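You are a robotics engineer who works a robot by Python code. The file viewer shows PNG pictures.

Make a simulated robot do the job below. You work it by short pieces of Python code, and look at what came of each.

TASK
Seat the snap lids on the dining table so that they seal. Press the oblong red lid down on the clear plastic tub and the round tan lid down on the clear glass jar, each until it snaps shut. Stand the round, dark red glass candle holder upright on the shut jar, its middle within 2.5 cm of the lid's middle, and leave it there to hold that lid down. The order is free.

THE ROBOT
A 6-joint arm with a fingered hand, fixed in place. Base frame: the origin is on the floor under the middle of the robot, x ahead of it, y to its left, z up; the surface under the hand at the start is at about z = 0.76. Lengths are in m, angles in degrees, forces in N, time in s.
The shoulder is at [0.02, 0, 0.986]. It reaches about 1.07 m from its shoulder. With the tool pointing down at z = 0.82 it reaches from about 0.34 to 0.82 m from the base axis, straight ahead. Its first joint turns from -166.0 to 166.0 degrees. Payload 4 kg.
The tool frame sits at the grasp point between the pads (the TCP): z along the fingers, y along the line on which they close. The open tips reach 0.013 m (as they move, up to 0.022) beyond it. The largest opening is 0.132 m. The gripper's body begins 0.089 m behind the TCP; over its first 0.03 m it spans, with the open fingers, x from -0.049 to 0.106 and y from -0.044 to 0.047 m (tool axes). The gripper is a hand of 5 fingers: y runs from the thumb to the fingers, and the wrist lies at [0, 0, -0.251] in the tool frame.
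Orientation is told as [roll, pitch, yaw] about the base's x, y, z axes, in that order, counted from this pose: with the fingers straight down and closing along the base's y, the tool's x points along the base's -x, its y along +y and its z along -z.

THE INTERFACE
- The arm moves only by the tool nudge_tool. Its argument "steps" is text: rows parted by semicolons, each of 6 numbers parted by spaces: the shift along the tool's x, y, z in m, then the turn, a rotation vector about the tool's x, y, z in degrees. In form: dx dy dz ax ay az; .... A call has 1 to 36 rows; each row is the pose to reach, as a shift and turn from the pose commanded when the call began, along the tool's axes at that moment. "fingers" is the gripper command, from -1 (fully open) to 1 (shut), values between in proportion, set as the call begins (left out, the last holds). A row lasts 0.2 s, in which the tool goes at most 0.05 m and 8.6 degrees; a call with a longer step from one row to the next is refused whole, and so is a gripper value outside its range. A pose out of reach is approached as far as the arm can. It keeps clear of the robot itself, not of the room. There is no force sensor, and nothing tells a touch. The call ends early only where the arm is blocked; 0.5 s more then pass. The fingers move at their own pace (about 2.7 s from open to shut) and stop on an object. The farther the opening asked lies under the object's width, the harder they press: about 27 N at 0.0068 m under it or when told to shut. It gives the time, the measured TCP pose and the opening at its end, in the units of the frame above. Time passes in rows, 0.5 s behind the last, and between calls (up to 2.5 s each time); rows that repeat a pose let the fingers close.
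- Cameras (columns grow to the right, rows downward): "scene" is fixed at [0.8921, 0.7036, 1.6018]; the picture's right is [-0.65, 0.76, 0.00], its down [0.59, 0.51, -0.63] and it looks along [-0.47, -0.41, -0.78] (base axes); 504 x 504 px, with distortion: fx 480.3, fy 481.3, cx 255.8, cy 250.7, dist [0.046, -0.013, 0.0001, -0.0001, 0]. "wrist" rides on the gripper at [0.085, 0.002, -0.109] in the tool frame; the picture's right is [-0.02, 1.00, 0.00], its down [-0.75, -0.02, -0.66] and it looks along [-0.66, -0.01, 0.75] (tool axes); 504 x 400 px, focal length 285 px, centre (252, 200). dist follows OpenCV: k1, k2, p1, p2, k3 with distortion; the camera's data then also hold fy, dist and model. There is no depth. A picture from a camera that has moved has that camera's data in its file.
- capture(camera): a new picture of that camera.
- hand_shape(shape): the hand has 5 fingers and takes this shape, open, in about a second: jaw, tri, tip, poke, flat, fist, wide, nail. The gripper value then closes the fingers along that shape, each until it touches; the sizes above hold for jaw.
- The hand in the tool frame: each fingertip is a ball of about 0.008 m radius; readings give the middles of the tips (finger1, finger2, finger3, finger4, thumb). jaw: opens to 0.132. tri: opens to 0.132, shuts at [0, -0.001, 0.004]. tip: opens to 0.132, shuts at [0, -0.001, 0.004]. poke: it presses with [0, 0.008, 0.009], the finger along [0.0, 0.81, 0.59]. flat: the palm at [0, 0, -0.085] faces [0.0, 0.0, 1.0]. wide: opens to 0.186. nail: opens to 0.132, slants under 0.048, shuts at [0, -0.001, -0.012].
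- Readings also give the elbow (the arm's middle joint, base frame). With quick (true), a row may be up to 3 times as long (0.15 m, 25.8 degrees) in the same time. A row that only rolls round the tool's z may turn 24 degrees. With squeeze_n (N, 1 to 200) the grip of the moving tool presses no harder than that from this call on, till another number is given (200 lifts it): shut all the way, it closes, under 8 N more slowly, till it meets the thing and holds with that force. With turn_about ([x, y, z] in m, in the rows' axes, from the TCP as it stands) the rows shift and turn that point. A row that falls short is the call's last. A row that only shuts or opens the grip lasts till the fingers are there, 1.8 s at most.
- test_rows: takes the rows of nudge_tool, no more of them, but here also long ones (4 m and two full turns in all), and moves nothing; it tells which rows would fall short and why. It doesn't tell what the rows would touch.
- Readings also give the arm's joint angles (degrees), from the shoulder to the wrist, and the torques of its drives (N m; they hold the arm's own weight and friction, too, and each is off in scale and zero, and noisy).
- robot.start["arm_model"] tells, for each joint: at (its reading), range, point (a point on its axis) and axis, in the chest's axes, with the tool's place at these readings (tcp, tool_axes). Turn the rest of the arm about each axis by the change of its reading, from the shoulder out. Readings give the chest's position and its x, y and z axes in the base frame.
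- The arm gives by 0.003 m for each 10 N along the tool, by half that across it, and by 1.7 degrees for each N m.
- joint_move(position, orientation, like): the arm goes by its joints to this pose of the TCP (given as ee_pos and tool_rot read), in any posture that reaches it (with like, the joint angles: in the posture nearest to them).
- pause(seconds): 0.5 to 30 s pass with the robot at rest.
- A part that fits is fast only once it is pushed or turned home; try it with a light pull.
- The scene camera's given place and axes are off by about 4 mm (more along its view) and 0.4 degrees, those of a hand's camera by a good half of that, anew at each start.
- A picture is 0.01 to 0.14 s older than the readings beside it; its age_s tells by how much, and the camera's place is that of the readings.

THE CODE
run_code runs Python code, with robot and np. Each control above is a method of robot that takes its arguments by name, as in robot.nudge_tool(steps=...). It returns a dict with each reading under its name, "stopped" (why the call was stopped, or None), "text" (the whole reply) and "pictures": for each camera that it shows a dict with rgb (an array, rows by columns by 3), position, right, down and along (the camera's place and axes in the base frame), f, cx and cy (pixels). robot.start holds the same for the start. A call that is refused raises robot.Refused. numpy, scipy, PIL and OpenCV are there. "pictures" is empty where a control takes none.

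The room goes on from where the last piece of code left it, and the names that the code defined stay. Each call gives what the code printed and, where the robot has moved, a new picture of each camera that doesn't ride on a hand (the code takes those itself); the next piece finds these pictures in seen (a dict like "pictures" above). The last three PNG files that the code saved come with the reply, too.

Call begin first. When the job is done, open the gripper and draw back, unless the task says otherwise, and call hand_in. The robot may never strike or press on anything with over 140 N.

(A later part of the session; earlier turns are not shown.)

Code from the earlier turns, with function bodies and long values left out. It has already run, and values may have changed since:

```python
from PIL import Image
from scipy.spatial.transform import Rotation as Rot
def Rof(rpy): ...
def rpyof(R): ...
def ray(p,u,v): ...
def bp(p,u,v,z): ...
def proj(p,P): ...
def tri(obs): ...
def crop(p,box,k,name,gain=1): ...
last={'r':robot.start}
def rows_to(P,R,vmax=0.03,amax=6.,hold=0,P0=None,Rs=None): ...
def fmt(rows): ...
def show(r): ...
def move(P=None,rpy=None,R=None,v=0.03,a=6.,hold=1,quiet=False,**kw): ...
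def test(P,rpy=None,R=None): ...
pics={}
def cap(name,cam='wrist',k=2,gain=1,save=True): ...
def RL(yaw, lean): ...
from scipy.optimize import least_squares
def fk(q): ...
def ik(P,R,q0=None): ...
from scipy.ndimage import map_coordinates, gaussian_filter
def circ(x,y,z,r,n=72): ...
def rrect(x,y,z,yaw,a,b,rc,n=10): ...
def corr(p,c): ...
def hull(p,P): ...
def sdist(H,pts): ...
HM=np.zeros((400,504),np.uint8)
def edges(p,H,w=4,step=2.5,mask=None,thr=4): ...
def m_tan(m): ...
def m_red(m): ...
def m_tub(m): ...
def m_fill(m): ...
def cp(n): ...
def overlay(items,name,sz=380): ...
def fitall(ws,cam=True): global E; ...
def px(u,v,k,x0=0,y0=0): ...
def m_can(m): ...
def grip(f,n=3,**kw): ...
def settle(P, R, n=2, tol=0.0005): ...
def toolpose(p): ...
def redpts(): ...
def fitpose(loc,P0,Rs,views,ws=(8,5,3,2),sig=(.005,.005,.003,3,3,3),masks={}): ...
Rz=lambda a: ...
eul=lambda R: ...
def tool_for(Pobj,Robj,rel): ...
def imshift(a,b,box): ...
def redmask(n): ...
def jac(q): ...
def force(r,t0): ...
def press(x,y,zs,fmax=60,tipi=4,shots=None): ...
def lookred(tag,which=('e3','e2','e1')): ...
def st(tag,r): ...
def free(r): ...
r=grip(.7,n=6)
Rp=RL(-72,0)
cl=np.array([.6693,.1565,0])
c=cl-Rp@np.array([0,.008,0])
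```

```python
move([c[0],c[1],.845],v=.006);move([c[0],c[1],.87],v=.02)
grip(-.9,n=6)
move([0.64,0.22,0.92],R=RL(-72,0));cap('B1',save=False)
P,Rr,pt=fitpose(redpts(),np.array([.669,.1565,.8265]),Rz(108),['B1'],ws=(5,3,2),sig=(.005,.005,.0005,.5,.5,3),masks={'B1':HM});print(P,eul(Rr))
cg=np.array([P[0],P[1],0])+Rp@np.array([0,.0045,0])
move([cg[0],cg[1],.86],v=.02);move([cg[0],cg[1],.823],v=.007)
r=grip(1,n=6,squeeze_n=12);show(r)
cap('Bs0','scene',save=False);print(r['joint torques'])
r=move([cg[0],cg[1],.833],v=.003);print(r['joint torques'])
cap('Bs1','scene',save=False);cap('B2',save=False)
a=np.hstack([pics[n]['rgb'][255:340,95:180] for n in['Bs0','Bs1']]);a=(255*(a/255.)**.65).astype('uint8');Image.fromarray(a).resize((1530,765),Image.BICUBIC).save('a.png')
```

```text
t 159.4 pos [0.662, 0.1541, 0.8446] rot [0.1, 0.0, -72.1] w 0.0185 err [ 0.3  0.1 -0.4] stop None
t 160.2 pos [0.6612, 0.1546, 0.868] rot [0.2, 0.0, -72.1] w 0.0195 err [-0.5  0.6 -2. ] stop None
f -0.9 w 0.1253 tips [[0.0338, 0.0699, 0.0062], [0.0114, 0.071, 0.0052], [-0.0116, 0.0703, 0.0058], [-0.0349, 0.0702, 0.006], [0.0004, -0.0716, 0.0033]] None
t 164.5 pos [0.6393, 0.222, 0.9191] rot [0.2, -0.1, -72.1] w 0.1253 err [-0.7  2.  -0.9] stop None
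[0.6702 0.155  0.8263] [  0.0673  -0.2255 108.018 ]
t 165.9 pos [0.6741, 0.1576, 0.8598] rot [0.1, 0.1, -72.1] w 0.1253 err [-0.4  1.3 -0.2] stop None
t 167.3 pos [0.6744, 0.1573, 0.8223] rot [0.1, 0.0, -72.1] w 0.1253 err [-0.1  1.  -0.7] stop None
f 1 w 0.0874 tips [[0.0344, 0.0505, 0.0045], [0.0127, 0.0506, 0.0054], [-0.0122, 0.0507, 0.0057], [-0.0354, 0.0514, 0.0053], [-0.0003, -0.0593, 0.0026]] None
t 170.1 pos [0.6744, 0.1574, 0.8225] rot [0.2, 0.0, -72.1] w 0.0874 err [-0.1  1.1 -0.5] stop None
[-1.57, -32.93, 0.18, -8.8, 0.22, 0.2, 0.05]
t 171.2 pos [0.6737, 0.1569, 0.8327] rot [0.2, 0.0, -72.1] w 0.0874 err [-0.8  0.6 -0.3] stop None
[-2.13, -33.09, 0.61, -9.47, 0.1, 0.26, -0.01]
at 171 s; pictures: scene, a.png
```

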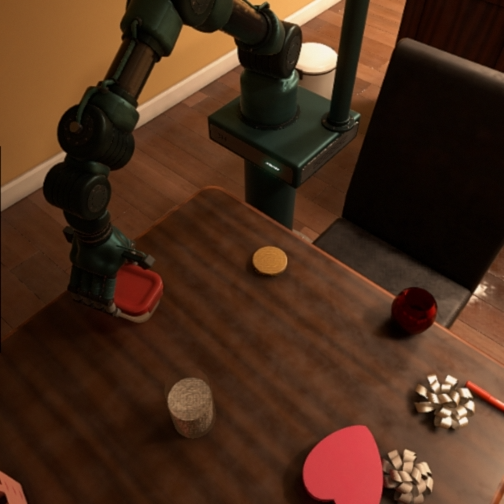

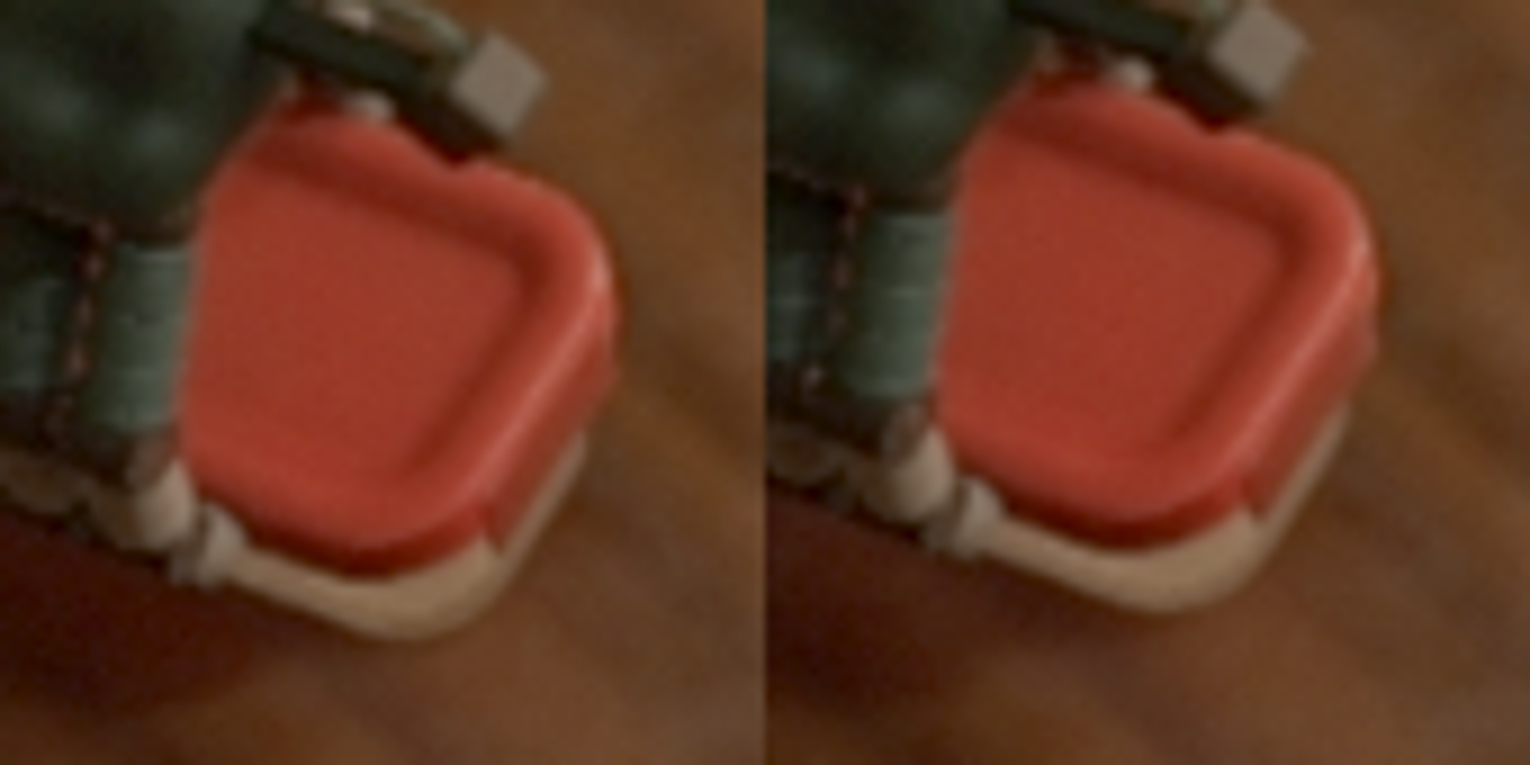

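```python
r=move([cg[0],cg[1],.8225],v=.003);print(r['joint torques'])
grip(-.9,n=6)
move([cg[0],cg[1],.90],v=.015)
ns,pt=lookred('C',('e1','e2','e3'))
overlay([(n,[hull(cp(n),pt)],None) for n in ns+['Cs']],'a.png',700)
move([0.58,0.135,0.815],R=RL(18,38));cap('C4',save=False);crop(pics['C4'],(110,80,390,280),5,'b.png',1.4)
```

```text
t 172.3 pos [0.676, 0.1572, 0.8235] rot [0.2, 0.0, -72.1] w 0.0874 err [1.5 0.9 1. ] stop None
[-2.01, -33.74, 0.44, -9.06, 0.14, 0.26, 0.06]
f -0.9 w 0.1253 tips [[0.035, 0.0713, 0.0048], [0.0118, 0.071, 0.0048], [-0.012, 0.0718, 0.0056], [-0.0351, 0.0709, 0.004], [0.0006, -0.0728, 0.0035]] None
t 176.7 pos [0.6754, 0.1563, 0.8989] rot [0.2, 0.0, -72.1] w 0.1254 err [ 0.9 -0.  -1.1] stop None
[0.6699 0.157  0.8252] [ -2.4702   0.4188 107.2785]
t 184.3 pos [0.5792, 0.1358, 0.8148] rot [0.2, -38.0, 17.9] w 0.1254 err [-0.8  0.8 -0.2] stop None
at 184 s; pictures: scene, a.png, b.png
```

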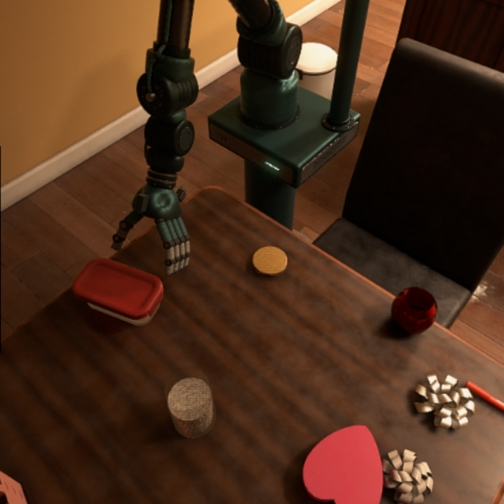

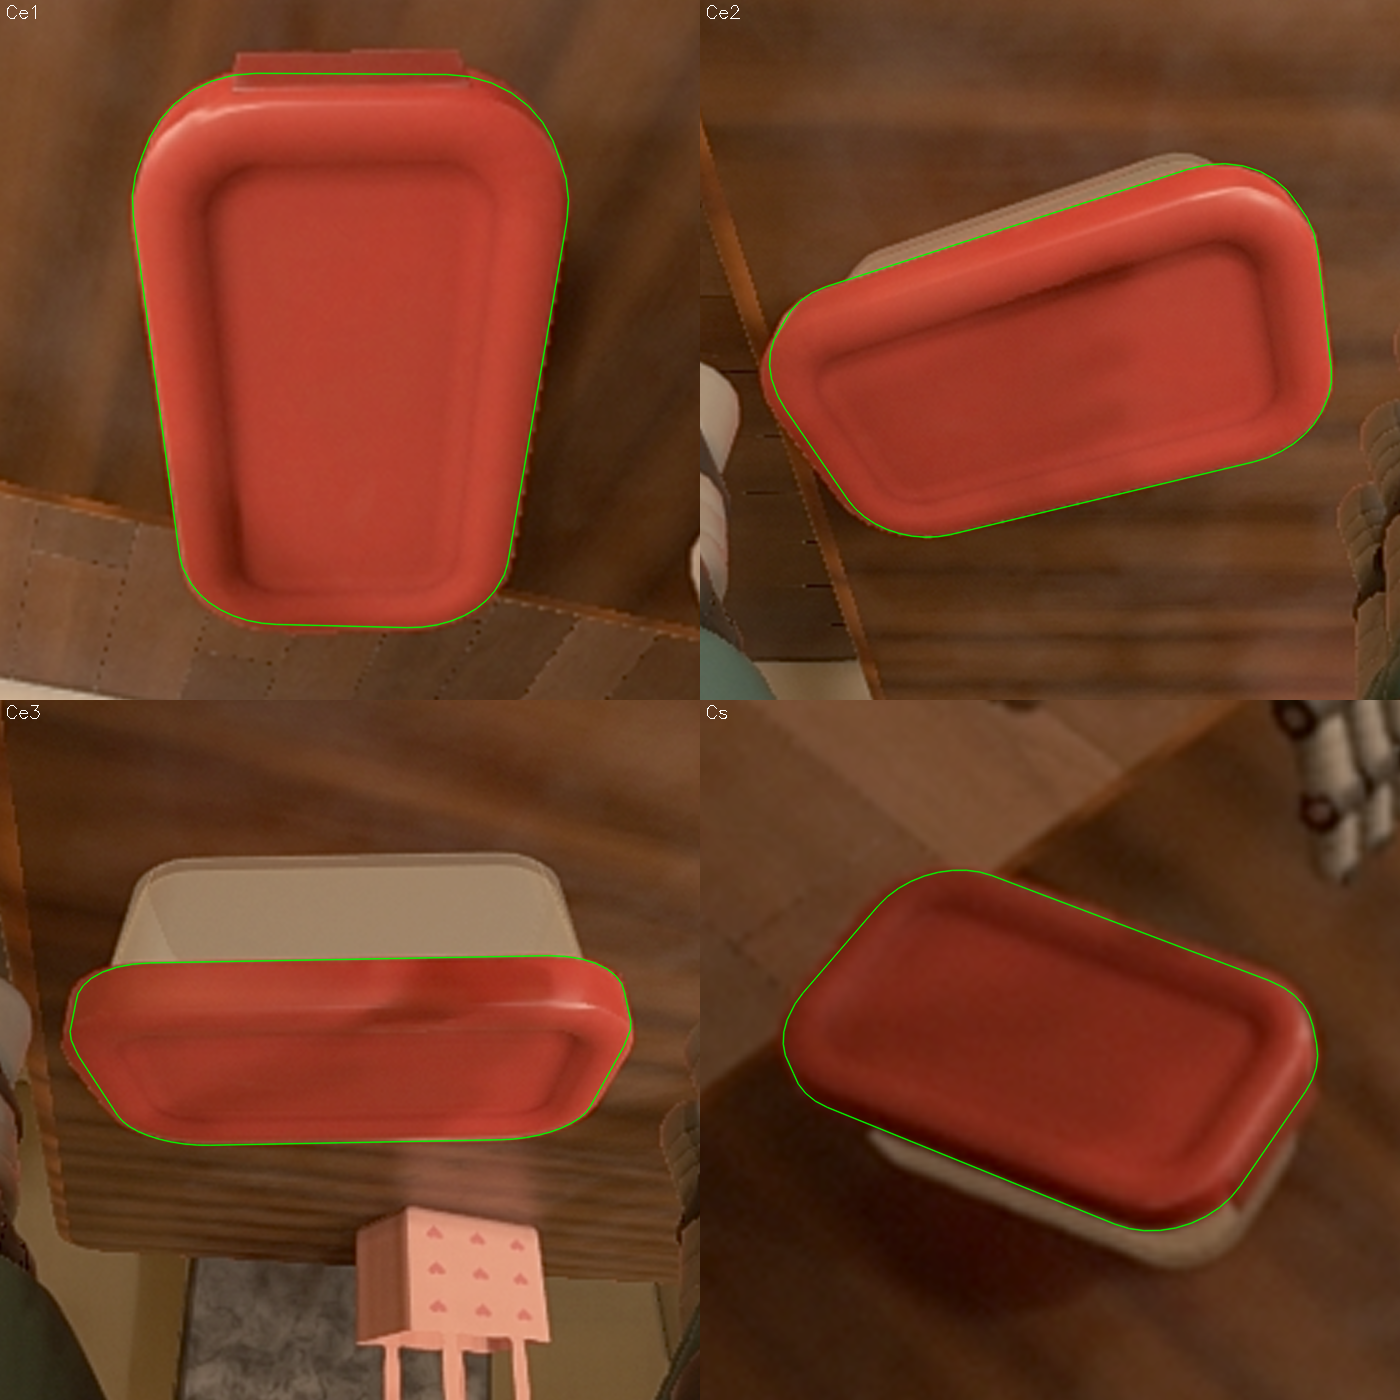

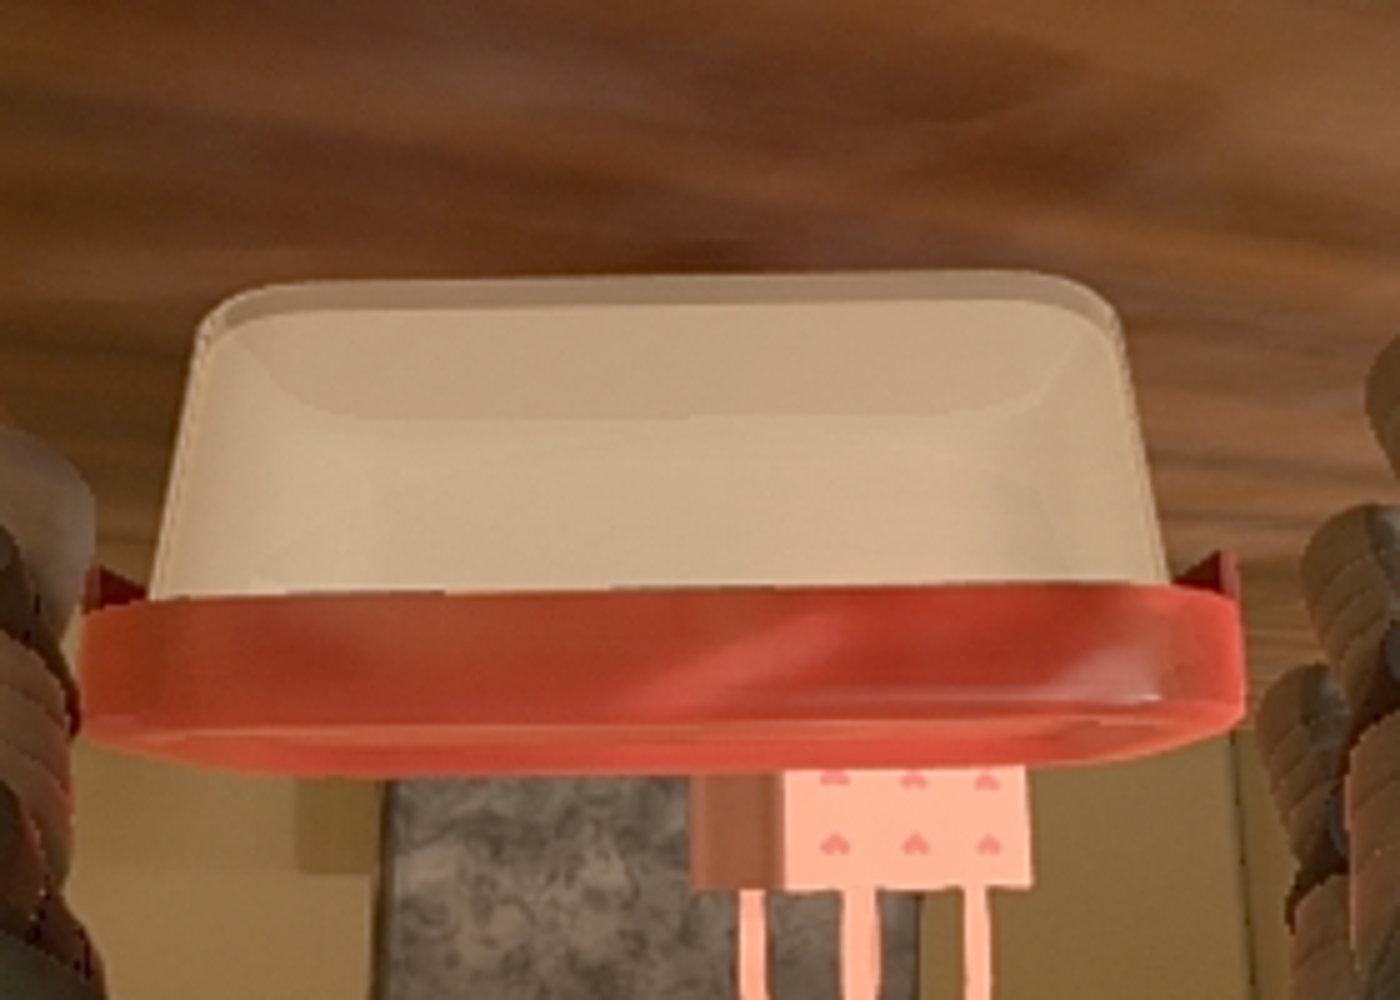

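```python
move([0.55,0.15,0.90],R=RL(18,10))
move([0.42,0.30,0.90],R=RL(-20,10))
r=robot.hand_shape(shape='tri');r=robot.pause(seconds=1);last['r']=r;print(r['width'],r['fingertips'])
for f in [-.2,-.55]: grip(f,n=4)
cap('t0')
J=np.array([.7407,.4317])
for l in [8,10,12,14,16]:
    print(l,[ik([J[0],J[1],z],RL(31,l),[-31,60,0,45,0,60,-90]) for z in(.89,.925,.95)])
for y in[-50,-20,10,38]: print(y,ik([.399,.32,.778],RL(y,12)))
```

```text
t 185.7 pos [0.5509, 0.1517, 0.899] rot [-0.1, -10.0, 18.1] w 0.1254 err [ 0.9  1.7 -1. ] stop None
t 187.6 pos [0.4192, 0.2979, 0.8989] rot [0.1, -10.3, -20.1] w 0.1254 err [-0.8 -2.1 -1.1] stop None
0.1316 [[0.0348, 0.1031, -0.0121], [0.0114, 0.0735, 0.0049], [-0.0124, 0.0747, 0.0059], [-0.0342, 0.1032, -0.0122], [0.0001, -0.0762, 0.0032]]
f -0.2 w 0.0792 tips [[0.0359, 0.1003, -0.0113], [0.012, 0.0469, 0.0055], [-0.0125, 0.047, 0.0044], [-0.0351, 0.1013, -0.0107], [0.0003, -0.0506, 0.0037]] None
f -0.55 w 0.0989 tips [[0.0359, 0.1003, -0.0113], [0.0128, 0.0584, 0.0048], [-0.0116, 0.0593, 0.0048], [-0.0351, 0.1013, -0.0107], [0.0003, -0.0611, 0.0031]] None
8 [(array([-30.9,  74.2,   0. ,  11.5,  -0.2,  85.9, -89.9]), 2.1), (array([-30.9,  71.8,   0. ,  11.5,  -0.1,  87.4, -90.1]), 6.99), (array([-30.9,  70.1,   0. ,  11.5,   0. ,  88.4, -90.1]), 11.07)]
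10 [(array([-30.9,  68.2,   0. ,  25.1,  -0.1,  76.7, -90. ]), 0.0), (array([-30.8,  71.8,   0. ,  11.5,  -0.3,  86.5, -89.8]), 1.08), (array([-30.9,  70.1,   0. ,  11.5,  -0.1,  87.5, -90. ]), 5.17)]
12 [(array([-30.9,  64.6,   0. ,  33.2,  -0.1,  70.1, -90. ]), 0.0), (array([-30.9,  65. ,   0. ,  26.8,  -0.1,  76.2, -90. ]), 0.0), (array([-30.8,  67.4,   0. ,  17.5,  -0.3,  83.1, -89.9]), 0.0)]
14 [(array([-30.9,  62.1,   0. ,  39.1,  -0.1,  64.8, -90.1]), 0.0), (array([-30.9,  61.7,   0. ,  34.4,  -0.1,  70. , -90. ]), 0.0), (array([-30.9,  62.1,   0. ,  29.5,  -0.1,  74.4, -90. ]), 0.0)]
16 [(array([-30.9,  60. ,   0. ,  43.9,  -0.1,  60.1, -90.1]), 0.0), (array([-30.9,  59.3,   0. ,  40. ,  -0.1,  64.8, -90. ]), 0.0), (array([-30.9,  59.1,   0. ,  36.2,  -0.1,  68.6, -90. ]), 0.0)]
-50 (array([-48.4,  37. ,   0. , 116.9,  13.4,  27.2,   2.4]), 0.0)
-20 (array([-47.7,  35.1,   0. , 121.7,  11.7,  18.2, -26.4]), 0.0)
10 (array([-44.7,  33.7,   0. , 125.3,   6.9,  11. , -57.2]), 0.0)
38 (array([-40.5,  33.1,   0. , 126.7,   0.5,   8.2, -87.7]), 0.0)
at 194 s; pictures: scene, t0.png
```

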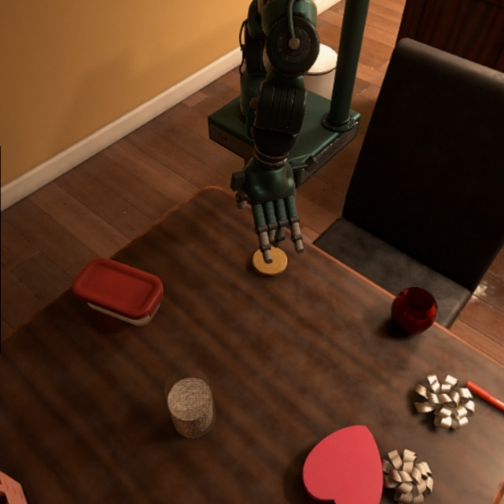

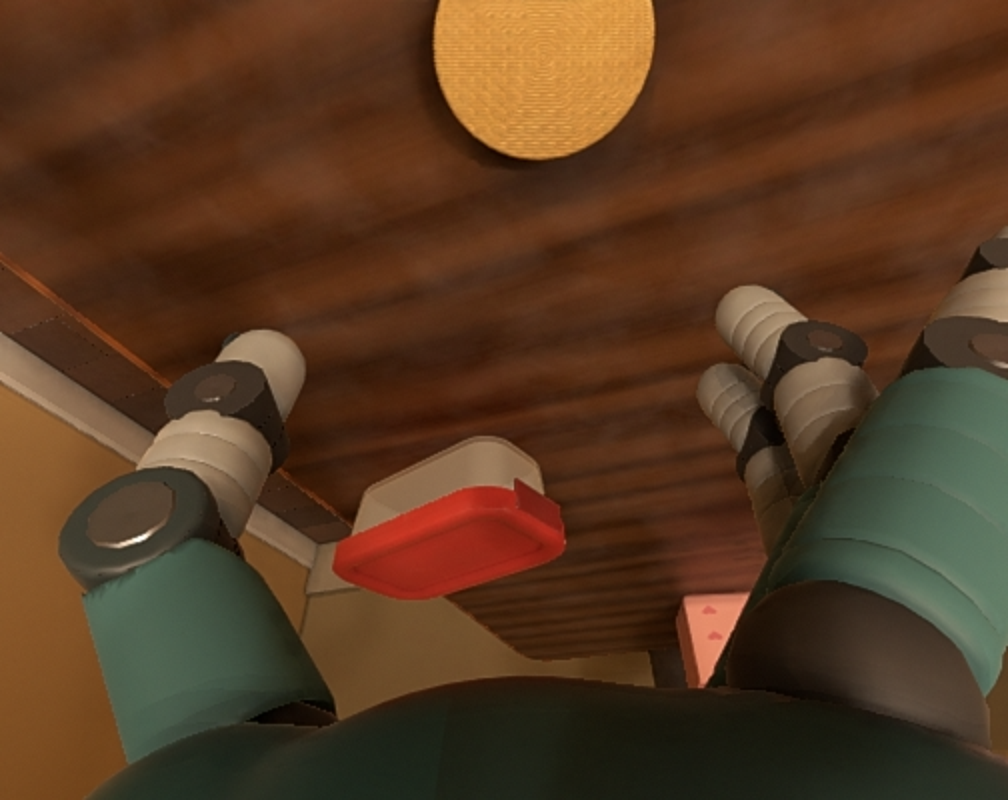

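```python
Rx=lambda a:Rot.from_euler('x',a,degrees=True).as_matrix()
Rg=RL(-20,12)@Rx(-1.1)
G=np.array([.3991,.3199,.7737])-Rg@np.array([0,-.0025,.0042]);print(G)
move(G+[0,0,.04],R=Rg,v=.02);cap('t1',save=False)
move(G+[0,0,.012],v=.008);move(G+[0,0,.004],v=.004);r=move(G,v=.004);print(r['joint torques'])
cap('t2',save=False)
tanP=lambda x,y,z:np.vstack([circ(x,y,z,.0368),circ(x,y,z-.001,.0377),circ(x,y,z-.011,.0377)])
overlay([(n,[proj(cp(n),circ(.3991,.3199,.7781,.0371))],None) for n in['t1','t2']],'a.png',700);cap('t2')
print([np.array(r['ee_pos'])+Rof(r['tool_rot'])@np.array(t) for t in r['fingertips']])
```

```text
[0.3991 0.3225 0.7779]
t 195.1 pos [0.3995, 0.3211, 0.8192] rot [1.0, -12.1, -20.1] w 0.0989 err [ 0.4 -1.4  1.3] stop None
t 196.4 pos [0.3994, 0.3234, 0.791] rot [1.1, -12.1, -20.1] w 0.0989 err [0.3 0.9 1.1] stop None
t 197.2 pos [0.3984, 0.3231, 0.7818] rot [1.1, -12.1, -20.1] w 0.0989 err [-0.7  0.6 -0.1] stop None
t 197.7 pos [0.4004, 0.3218, 0.7791] rot [1.1, -12.0, -20.1] w 0.0989 err [ 1.3 -0.7  1.2] stop None
[-1.83, -24.75, 1.14, -5.4, 0.66, -0.02, 0.07]
[array([0.3992, 0.4288, 0.7846]), array([0.4095, 0.3808, 0.7728]), array([0.4322, 0.3734, 0.7779]), array([0.4649, 0.4058, 0.7988]), array([0.38  , 0.2643, 0.7749])]
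at 198 s; pictures: scene, a.png, t2.png
```

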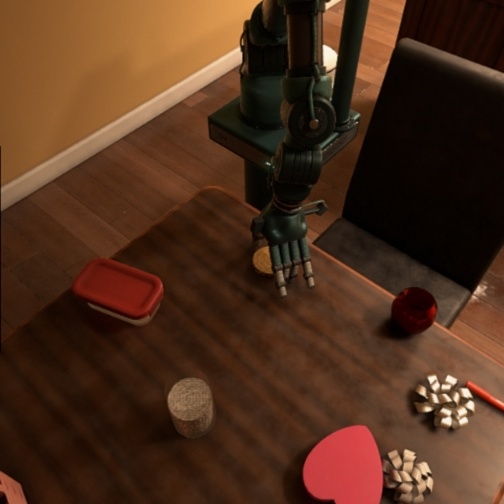

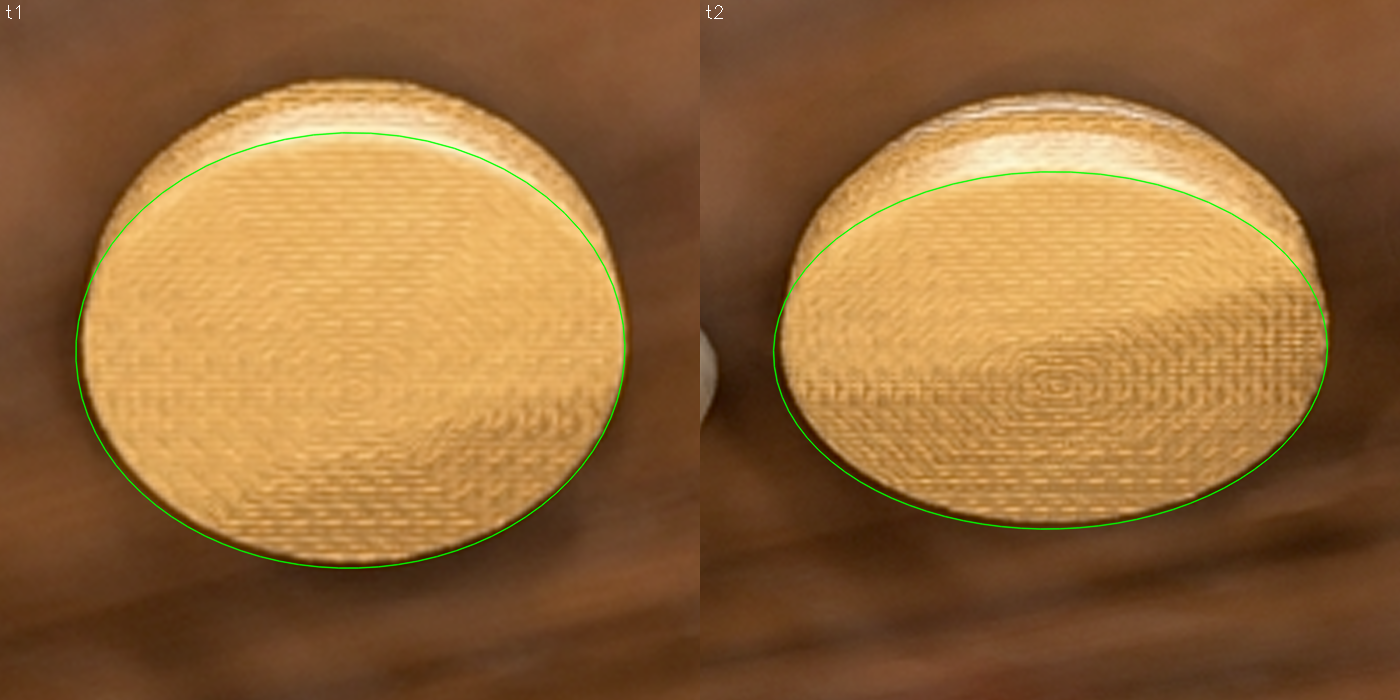

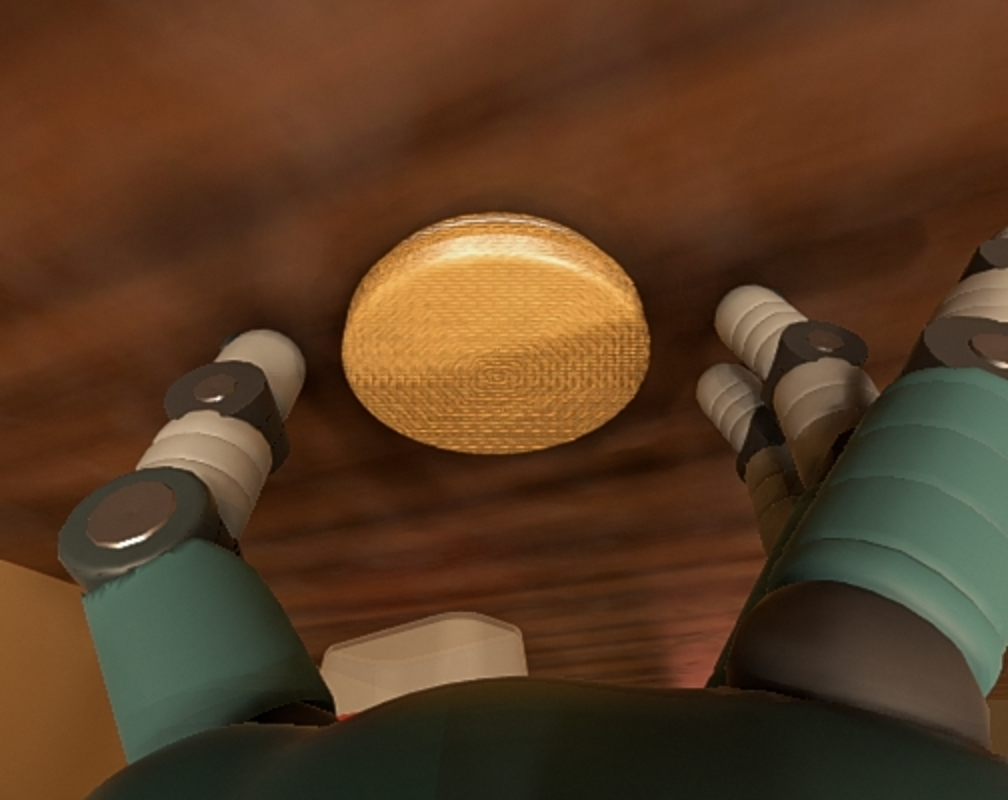

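```python
G2=G+[0,0,-.002]
r=move(G2);print(r['joint torques'])
cap('t3',save=False)
r=grip(1,n=6,squeeze_n=10);show(r);print(r['joint torques'])
cap('t4',save=False)
move(G2+[0,0,.02],v=.005);r=move(G2+[0,0,.07],v=.015);print(r['fingertips']);cap('t5');cap('ts5','scene',save=False)
a=np.vstack([np.hstack([pics[n]['rgb'][90:250,140:370] for n in nn]) for nn in[['t3','t4'],['t5','t5']]]);Image.fromarray(a).resize((1380,960),Image.BICUBIC).save('a.png')
```

```text
t 198.3 pos [0.3979, 0.3226, 0.7765] rot [1.1, -12.1, -20.1] w 0.0989 err [-1.2  0.1  0.6] stop None
[-1.75, -25.13, 0.72, -5.32, 0.56, -0.01, 0.12]
f 1 w 0.0674 tips [[0.0349, 0.0862, 0.001], [0.0116, 0.0385, 0.0044], [-0.0125, 0.0391, 0.0059], [-0.0354, 0.0811, 0.0022], [0.0007, -0.0469, 0.0035]] None
t 201.5 pos [0.3978, 0.3226, 0.7767] rot [1.2, -12.0, -20.3] w 0.0674 err [-1.3  0.1  0.8] stop None
[-1.09, -24.7, 0.5, -5.04, 0.63, 0.15, 0.03]
t 202.6 pos [0.3994, 0.3217, 0.7959] rot [1.2, -12.1, -20.3] w 0.0674 err [ 0.3 -0.8  0. ] stop None
t 203.9 pos [0.3996, 0.323, 0.8452] rot [1.3, -12.1, -20.2] w 0.0674 err [ 0.5  0.5 -0.7] stop None
[[0.035, 0.0867, -0.0002], [0.0116, 0.0385, 0.0044], [-0.0125, 0.0391, 0.0059], [-0.0351, 0.0781, 0.0041], [0.0007, -0.0469, 0.0035]]
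at 204 s; pictures: scene, t5.png, a.png
```

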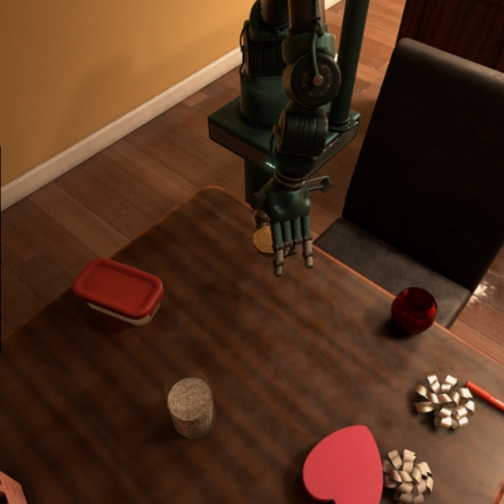

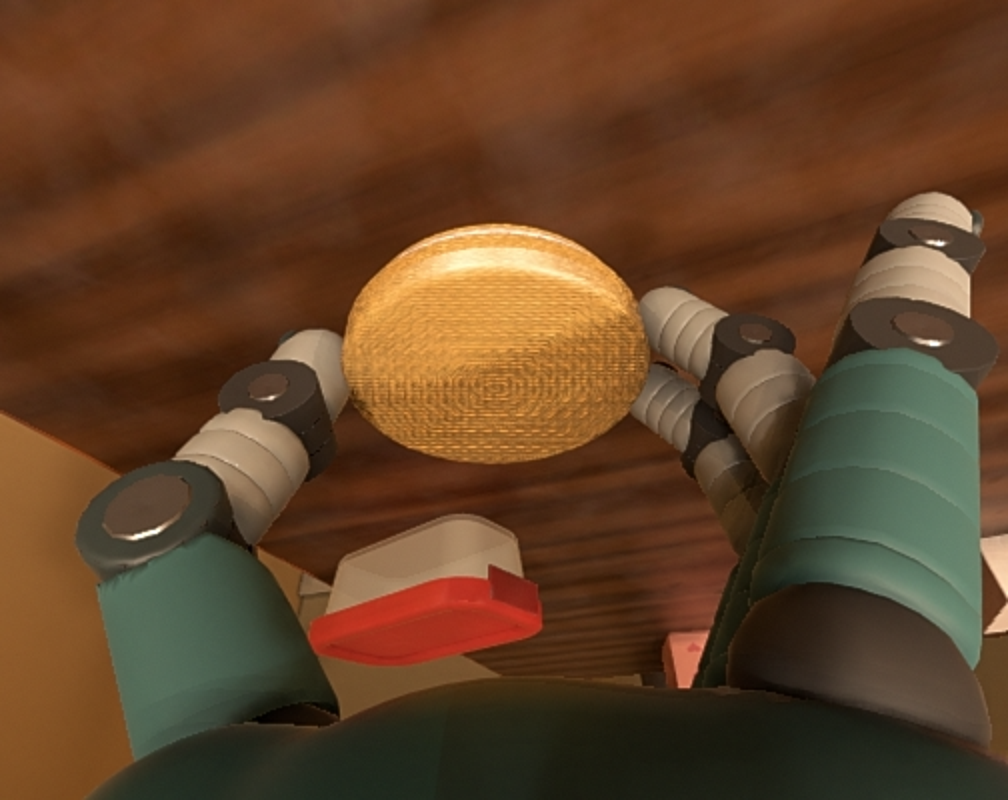

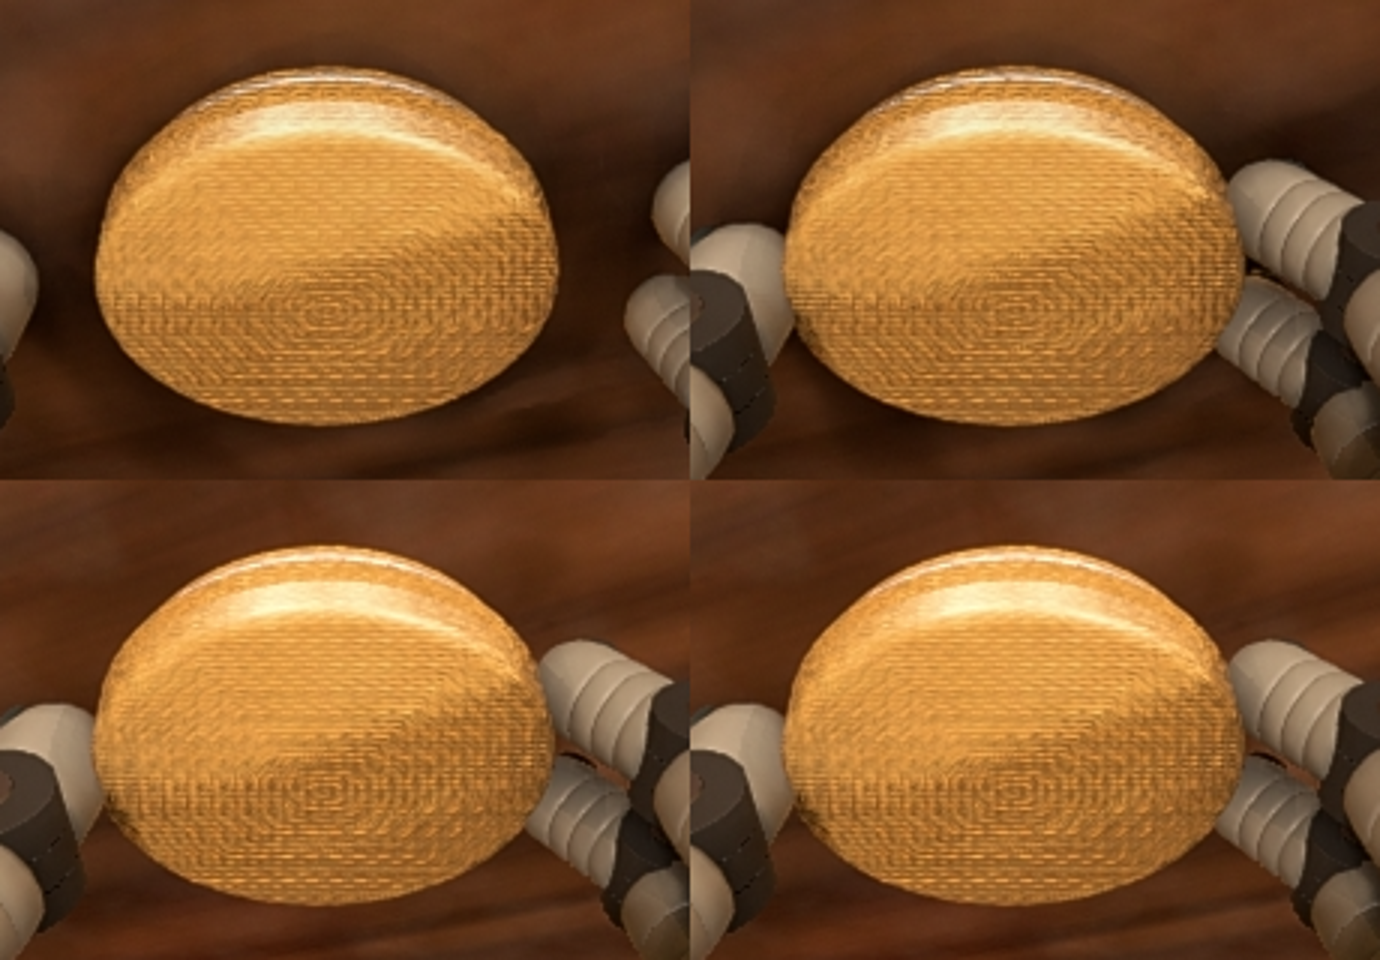

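```python
tanloc=np.vstack([circ(0,0,0,.0363),circ(0,0,-.001,.0372),circ(0,0,-.011,.0374),circ(0,0,-.0178,.0335)])
def arcfit(n,P0,Rs,rad,sel,w=3,z=None,free_r=False,mask=None):
    # fit a level circle's centre to edge points of one picture
    p=cp(n);x=np.r_[P0,rad].astype(float)
    for ww in(w,2):
        H=hull(p,circ(*x));E=edges(pics[n],H,w=ww,step=1.5,mask=mask);E=E[sel(E,H)]
        def f(y):
            d=sdist(hull(p,circ(y[0],y[1],y[2],rad,120)),E);return np.r_[np.sign(d)*np.sqrt(np.log1p((d/.6)**2)),(y[2]-P0[2])/(.0005 if z else .01)]
        x[:3]=least_squares(f,x[:3],x_scale=.001).x
    return x[:3]
low=lambda E,H:E[:,1]>H[:,1].mean()-8
for n in['t1','t2','t3','t4']:
    X=arcfit(n,[.3991,.3199,.7778],None,.0368,low,z=True);T,Rt=toolpose(pics[n]);print(n,X,Rt.T@(X-T))
tanrel=Rt.T@(X-T)
Rj=RL(31,12)@Rx(-1.1)
PJ=np.array([J[0],J[1],.891])-Rj@tanrel;print(PJ)
move([.45,.33,.94],R=RL(0,12)@Rx(-1.1),v=.025)
move([.68,.395,.94],R=Rj,v=.03)
move([PJ[0],PJ[1],.925],v=.015)
r=move([PJ[0],PJ[1],.912],v=.006);print(r['joint angles'],r['joint torques'])
cap('j1');cap('js1','scene',save=False)
T,Rt=toolpose(pics['j1']);L=T+Rt@tanrel;print('lid',L)
cs=lambda n:[proj(cp(n),circ(J[0],J[1],zz,rr)) for zz,rr in((.8427,.0355),(.880,.038),(.761,.037))]
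overlay([('j1',cs('j1')+[proj(cp('j1'),circ(*L,.0368))],None),('js1',cs('js1')+[proj(cp('js1'),circ(*L,.0368))],None)],'a.png',800)
```

```text
t1 [0.3994 0.3204 0.7767] [ 0.0084 -0.0031  0.0403]
t2 [0.3996 0.3203 0.7767] [ 0.0002 -0.0034  0.0016]
t3 [0.3985 0.3201 0.7778] [-0.0018 -0.003  -0.0003]
t4 [0.3995 0.3192 0.7773] [-0.003  -0.0036  0.0007]
[0.7362 0.4332 0.8911]
t 205.4 pos [0.4495, 0.3308, 0.9418] rot [1.2, -11.8, -0.2] w 0.0673 err [-0.5  0.8  1.8] stop None
t 207.4 pos [0.6799, 0.3948, 0.9417] rot [1.3, -11.8, 31.2] w 0.0673 err [-0.1 -0.2  1.7] stop None
t 208.8 pos [0.734, 0.4332, 0.9239] rot [1.3, -11.9, 31.1] w 0.0673 err [-2.2  0.  -1.1] stop None
t 209.7 pos [0.7352, 0.434, 0.9109] rot [1.4, -12.0, 31.1] w 0.0673 err [-1.   0.8 -1.1] stop None
[-30.2, 63.7, 0.0, 31.6, -5.1, 72.6, -85.9] [-1.64, -39.11, 1.05, -10.61, 0.34, -0.09, 0.05]
lid [0.739  0.4335 0.9115]
at 210 s; pictures: scene, j1.png, a.png
```

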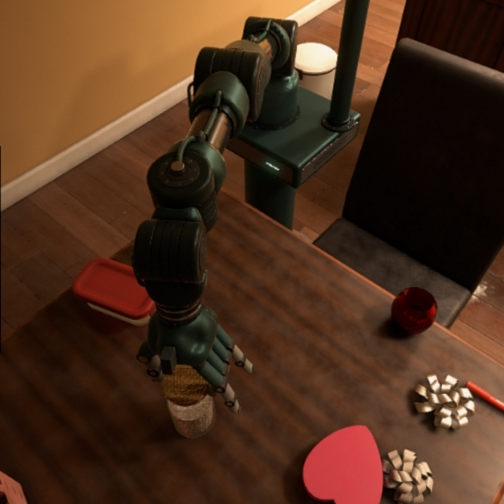

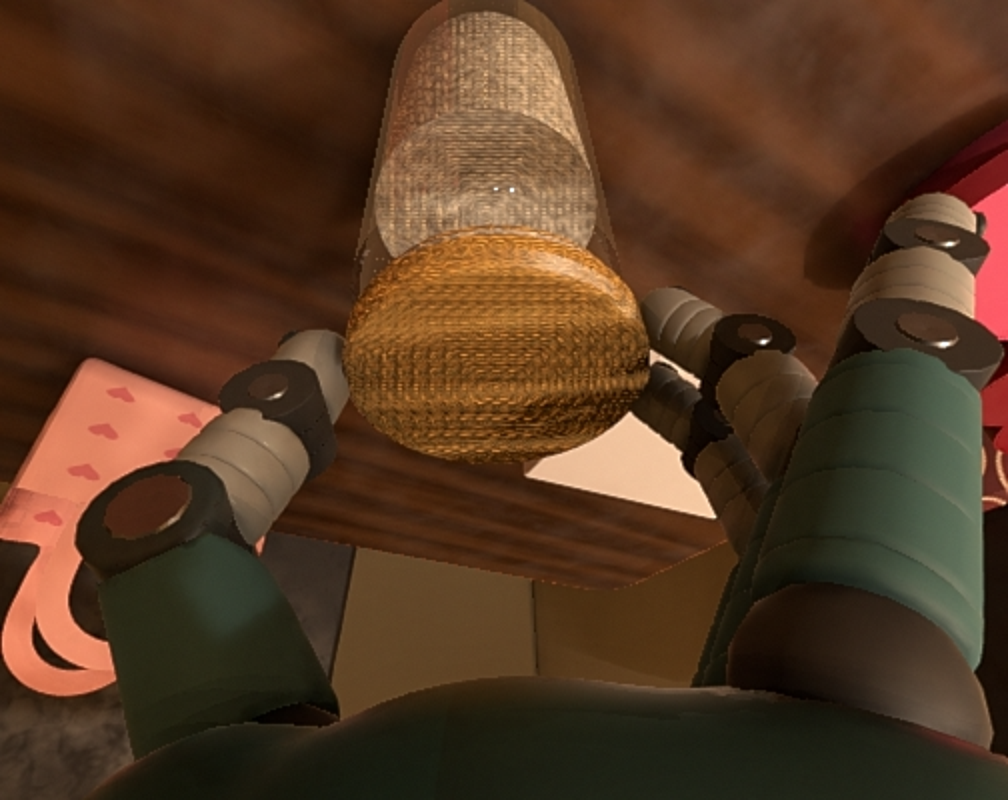

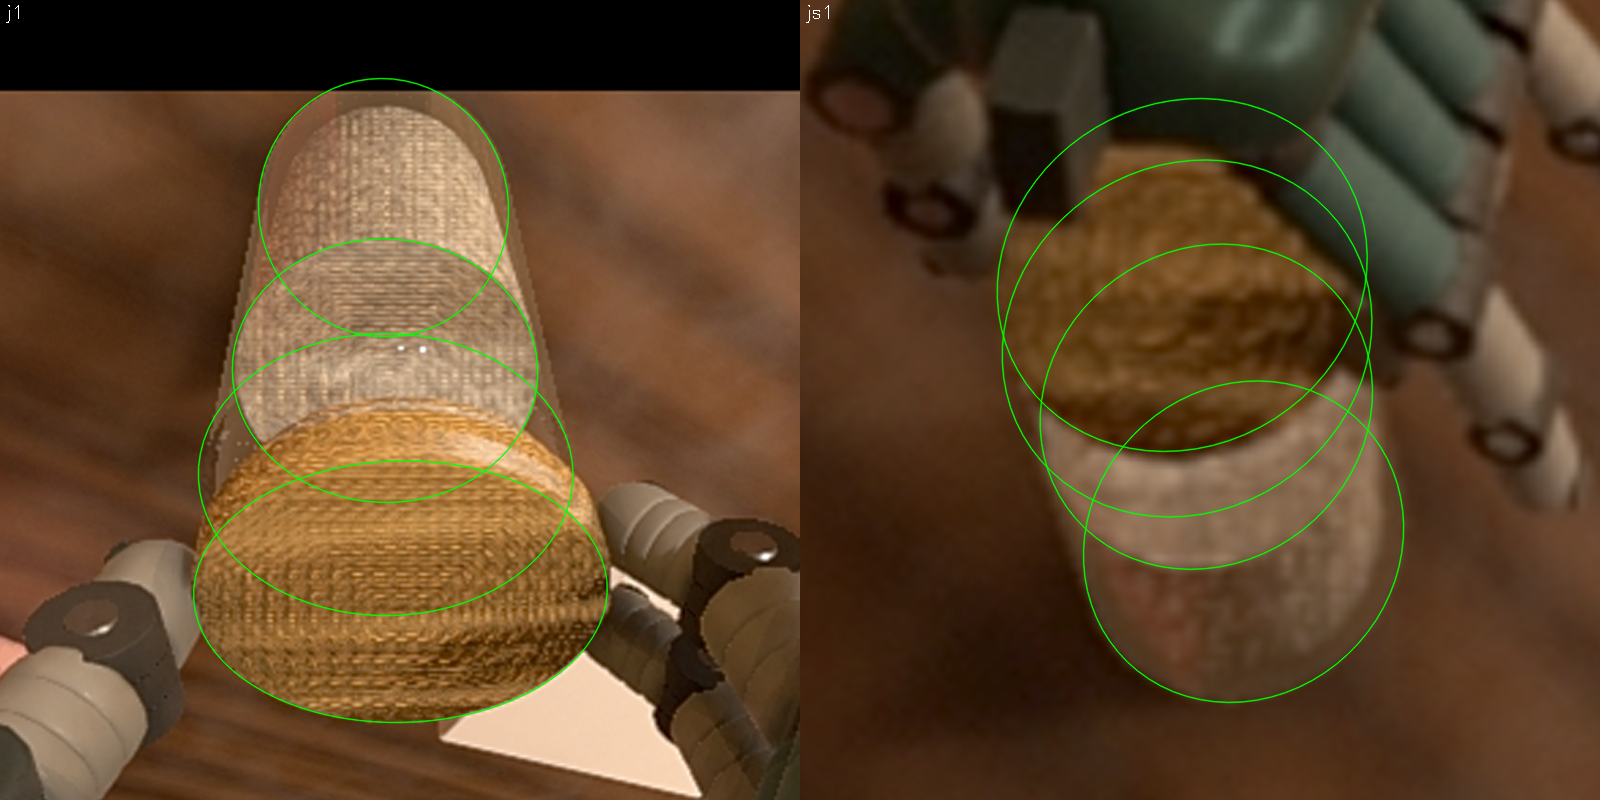

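```python
def jarside(n,zs=np.linspace(.80,.872,19),r0=.0372):
    p=cp(n);im=gaussian_filter(p['rgb'].astype(float),(.7,.5,0));out={}
    d=np.r_[J,0]-p['position'];d[2]=0;D=np.linalg.norm(d);d/=D;tn=np.array([-d[1],d[0],0])
    for sg in(-1,1):
        rs=np.arange(.032,.043,.0001);prof=[]
        for rr in rs:
            # tangent point of a cylinder of radius rr
            q=np.r_[J,0]+sg*tn*rr*np.sqrt(1-(rr/D)**2)-d*rr*rr/D
            uv=proj(p,np.c_[np.full(len(zs),q[0]),np.full(len(zs),q[1]),zs])
            prof.append(np.stack([map_coordinates(im[...,k],[uv[:,1],uv[:,0]],order=1) for k in range(3)],1).mean(0))
        out[sg]=(rs,np.array(prof))
    return out,tn
import matplotlib
```

```text
Traceback (most recent call last):
  File "code32", line 13, in <module>
    import matplotlib
ModuleNotFoundError: No module named 'matplotlib'
at 210 s; pictures: none, as the robot has not moved
```

```python
def walls(n,zs):
    o,tn=jarside(n,zs);res=[]
    for sg in(-1,1):
        rs,pr=o[sg];g=(pr[:-8]-pr[8:]).sum(1);j=g.argmax();res.append(rs[j+4])
    print(n,'radius %.4f'%np.mean(res),'offset along',tn[:2].round(2),'%.4f'%((res[1]-res[0])/2))
    return np.r_[J,0]+tn*(res[1]-res[0])/2
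for n in['w5','w6','w7','w8','j1']:
    walls(n,np.linspace(.775,.81,30));walls(n,np.linspace(.85,.875,30))
up=lambda E,H:E[:,1]<H[:,1].mean()+15
print('fill',arcfit('j1',[J[0],J[1],.8427],None,.0355,up,z=True))
crop(pics['j1'],(160,0,340,180),8,'a.png',1.5)
```

```text
w5 radius 0.0354 offset along [-0.51  0.86] -0.0028
w5 radius 0.0377 offset along [-0.51  0.86] -0.0005
w6 radius 0.0353 offset along [-0.51  0.86] -0.0024
w6 radius 0.0376 offset along [-0.51  0.86] -0.0001
w7 radius 0.0352 offset along [-0.5   0.87] -0.0007
w7 radius 0.0350 offset along [-0.5   0.87] -0.0008
w8 radius 0.0352 offset along [-0.93  0.37] -0.0021
w8 radius 0.0375 offset along [-0.93  0.37] 0.0004
j1 radius 0.0352 offset along [-0.49  0.87] -0.0018
j1 radius 0.0375 offset along [-0.49  0.87] 0.0006
fill [0.7408 0.4323 0.8417]
at 210 s; pictures: a.png
```

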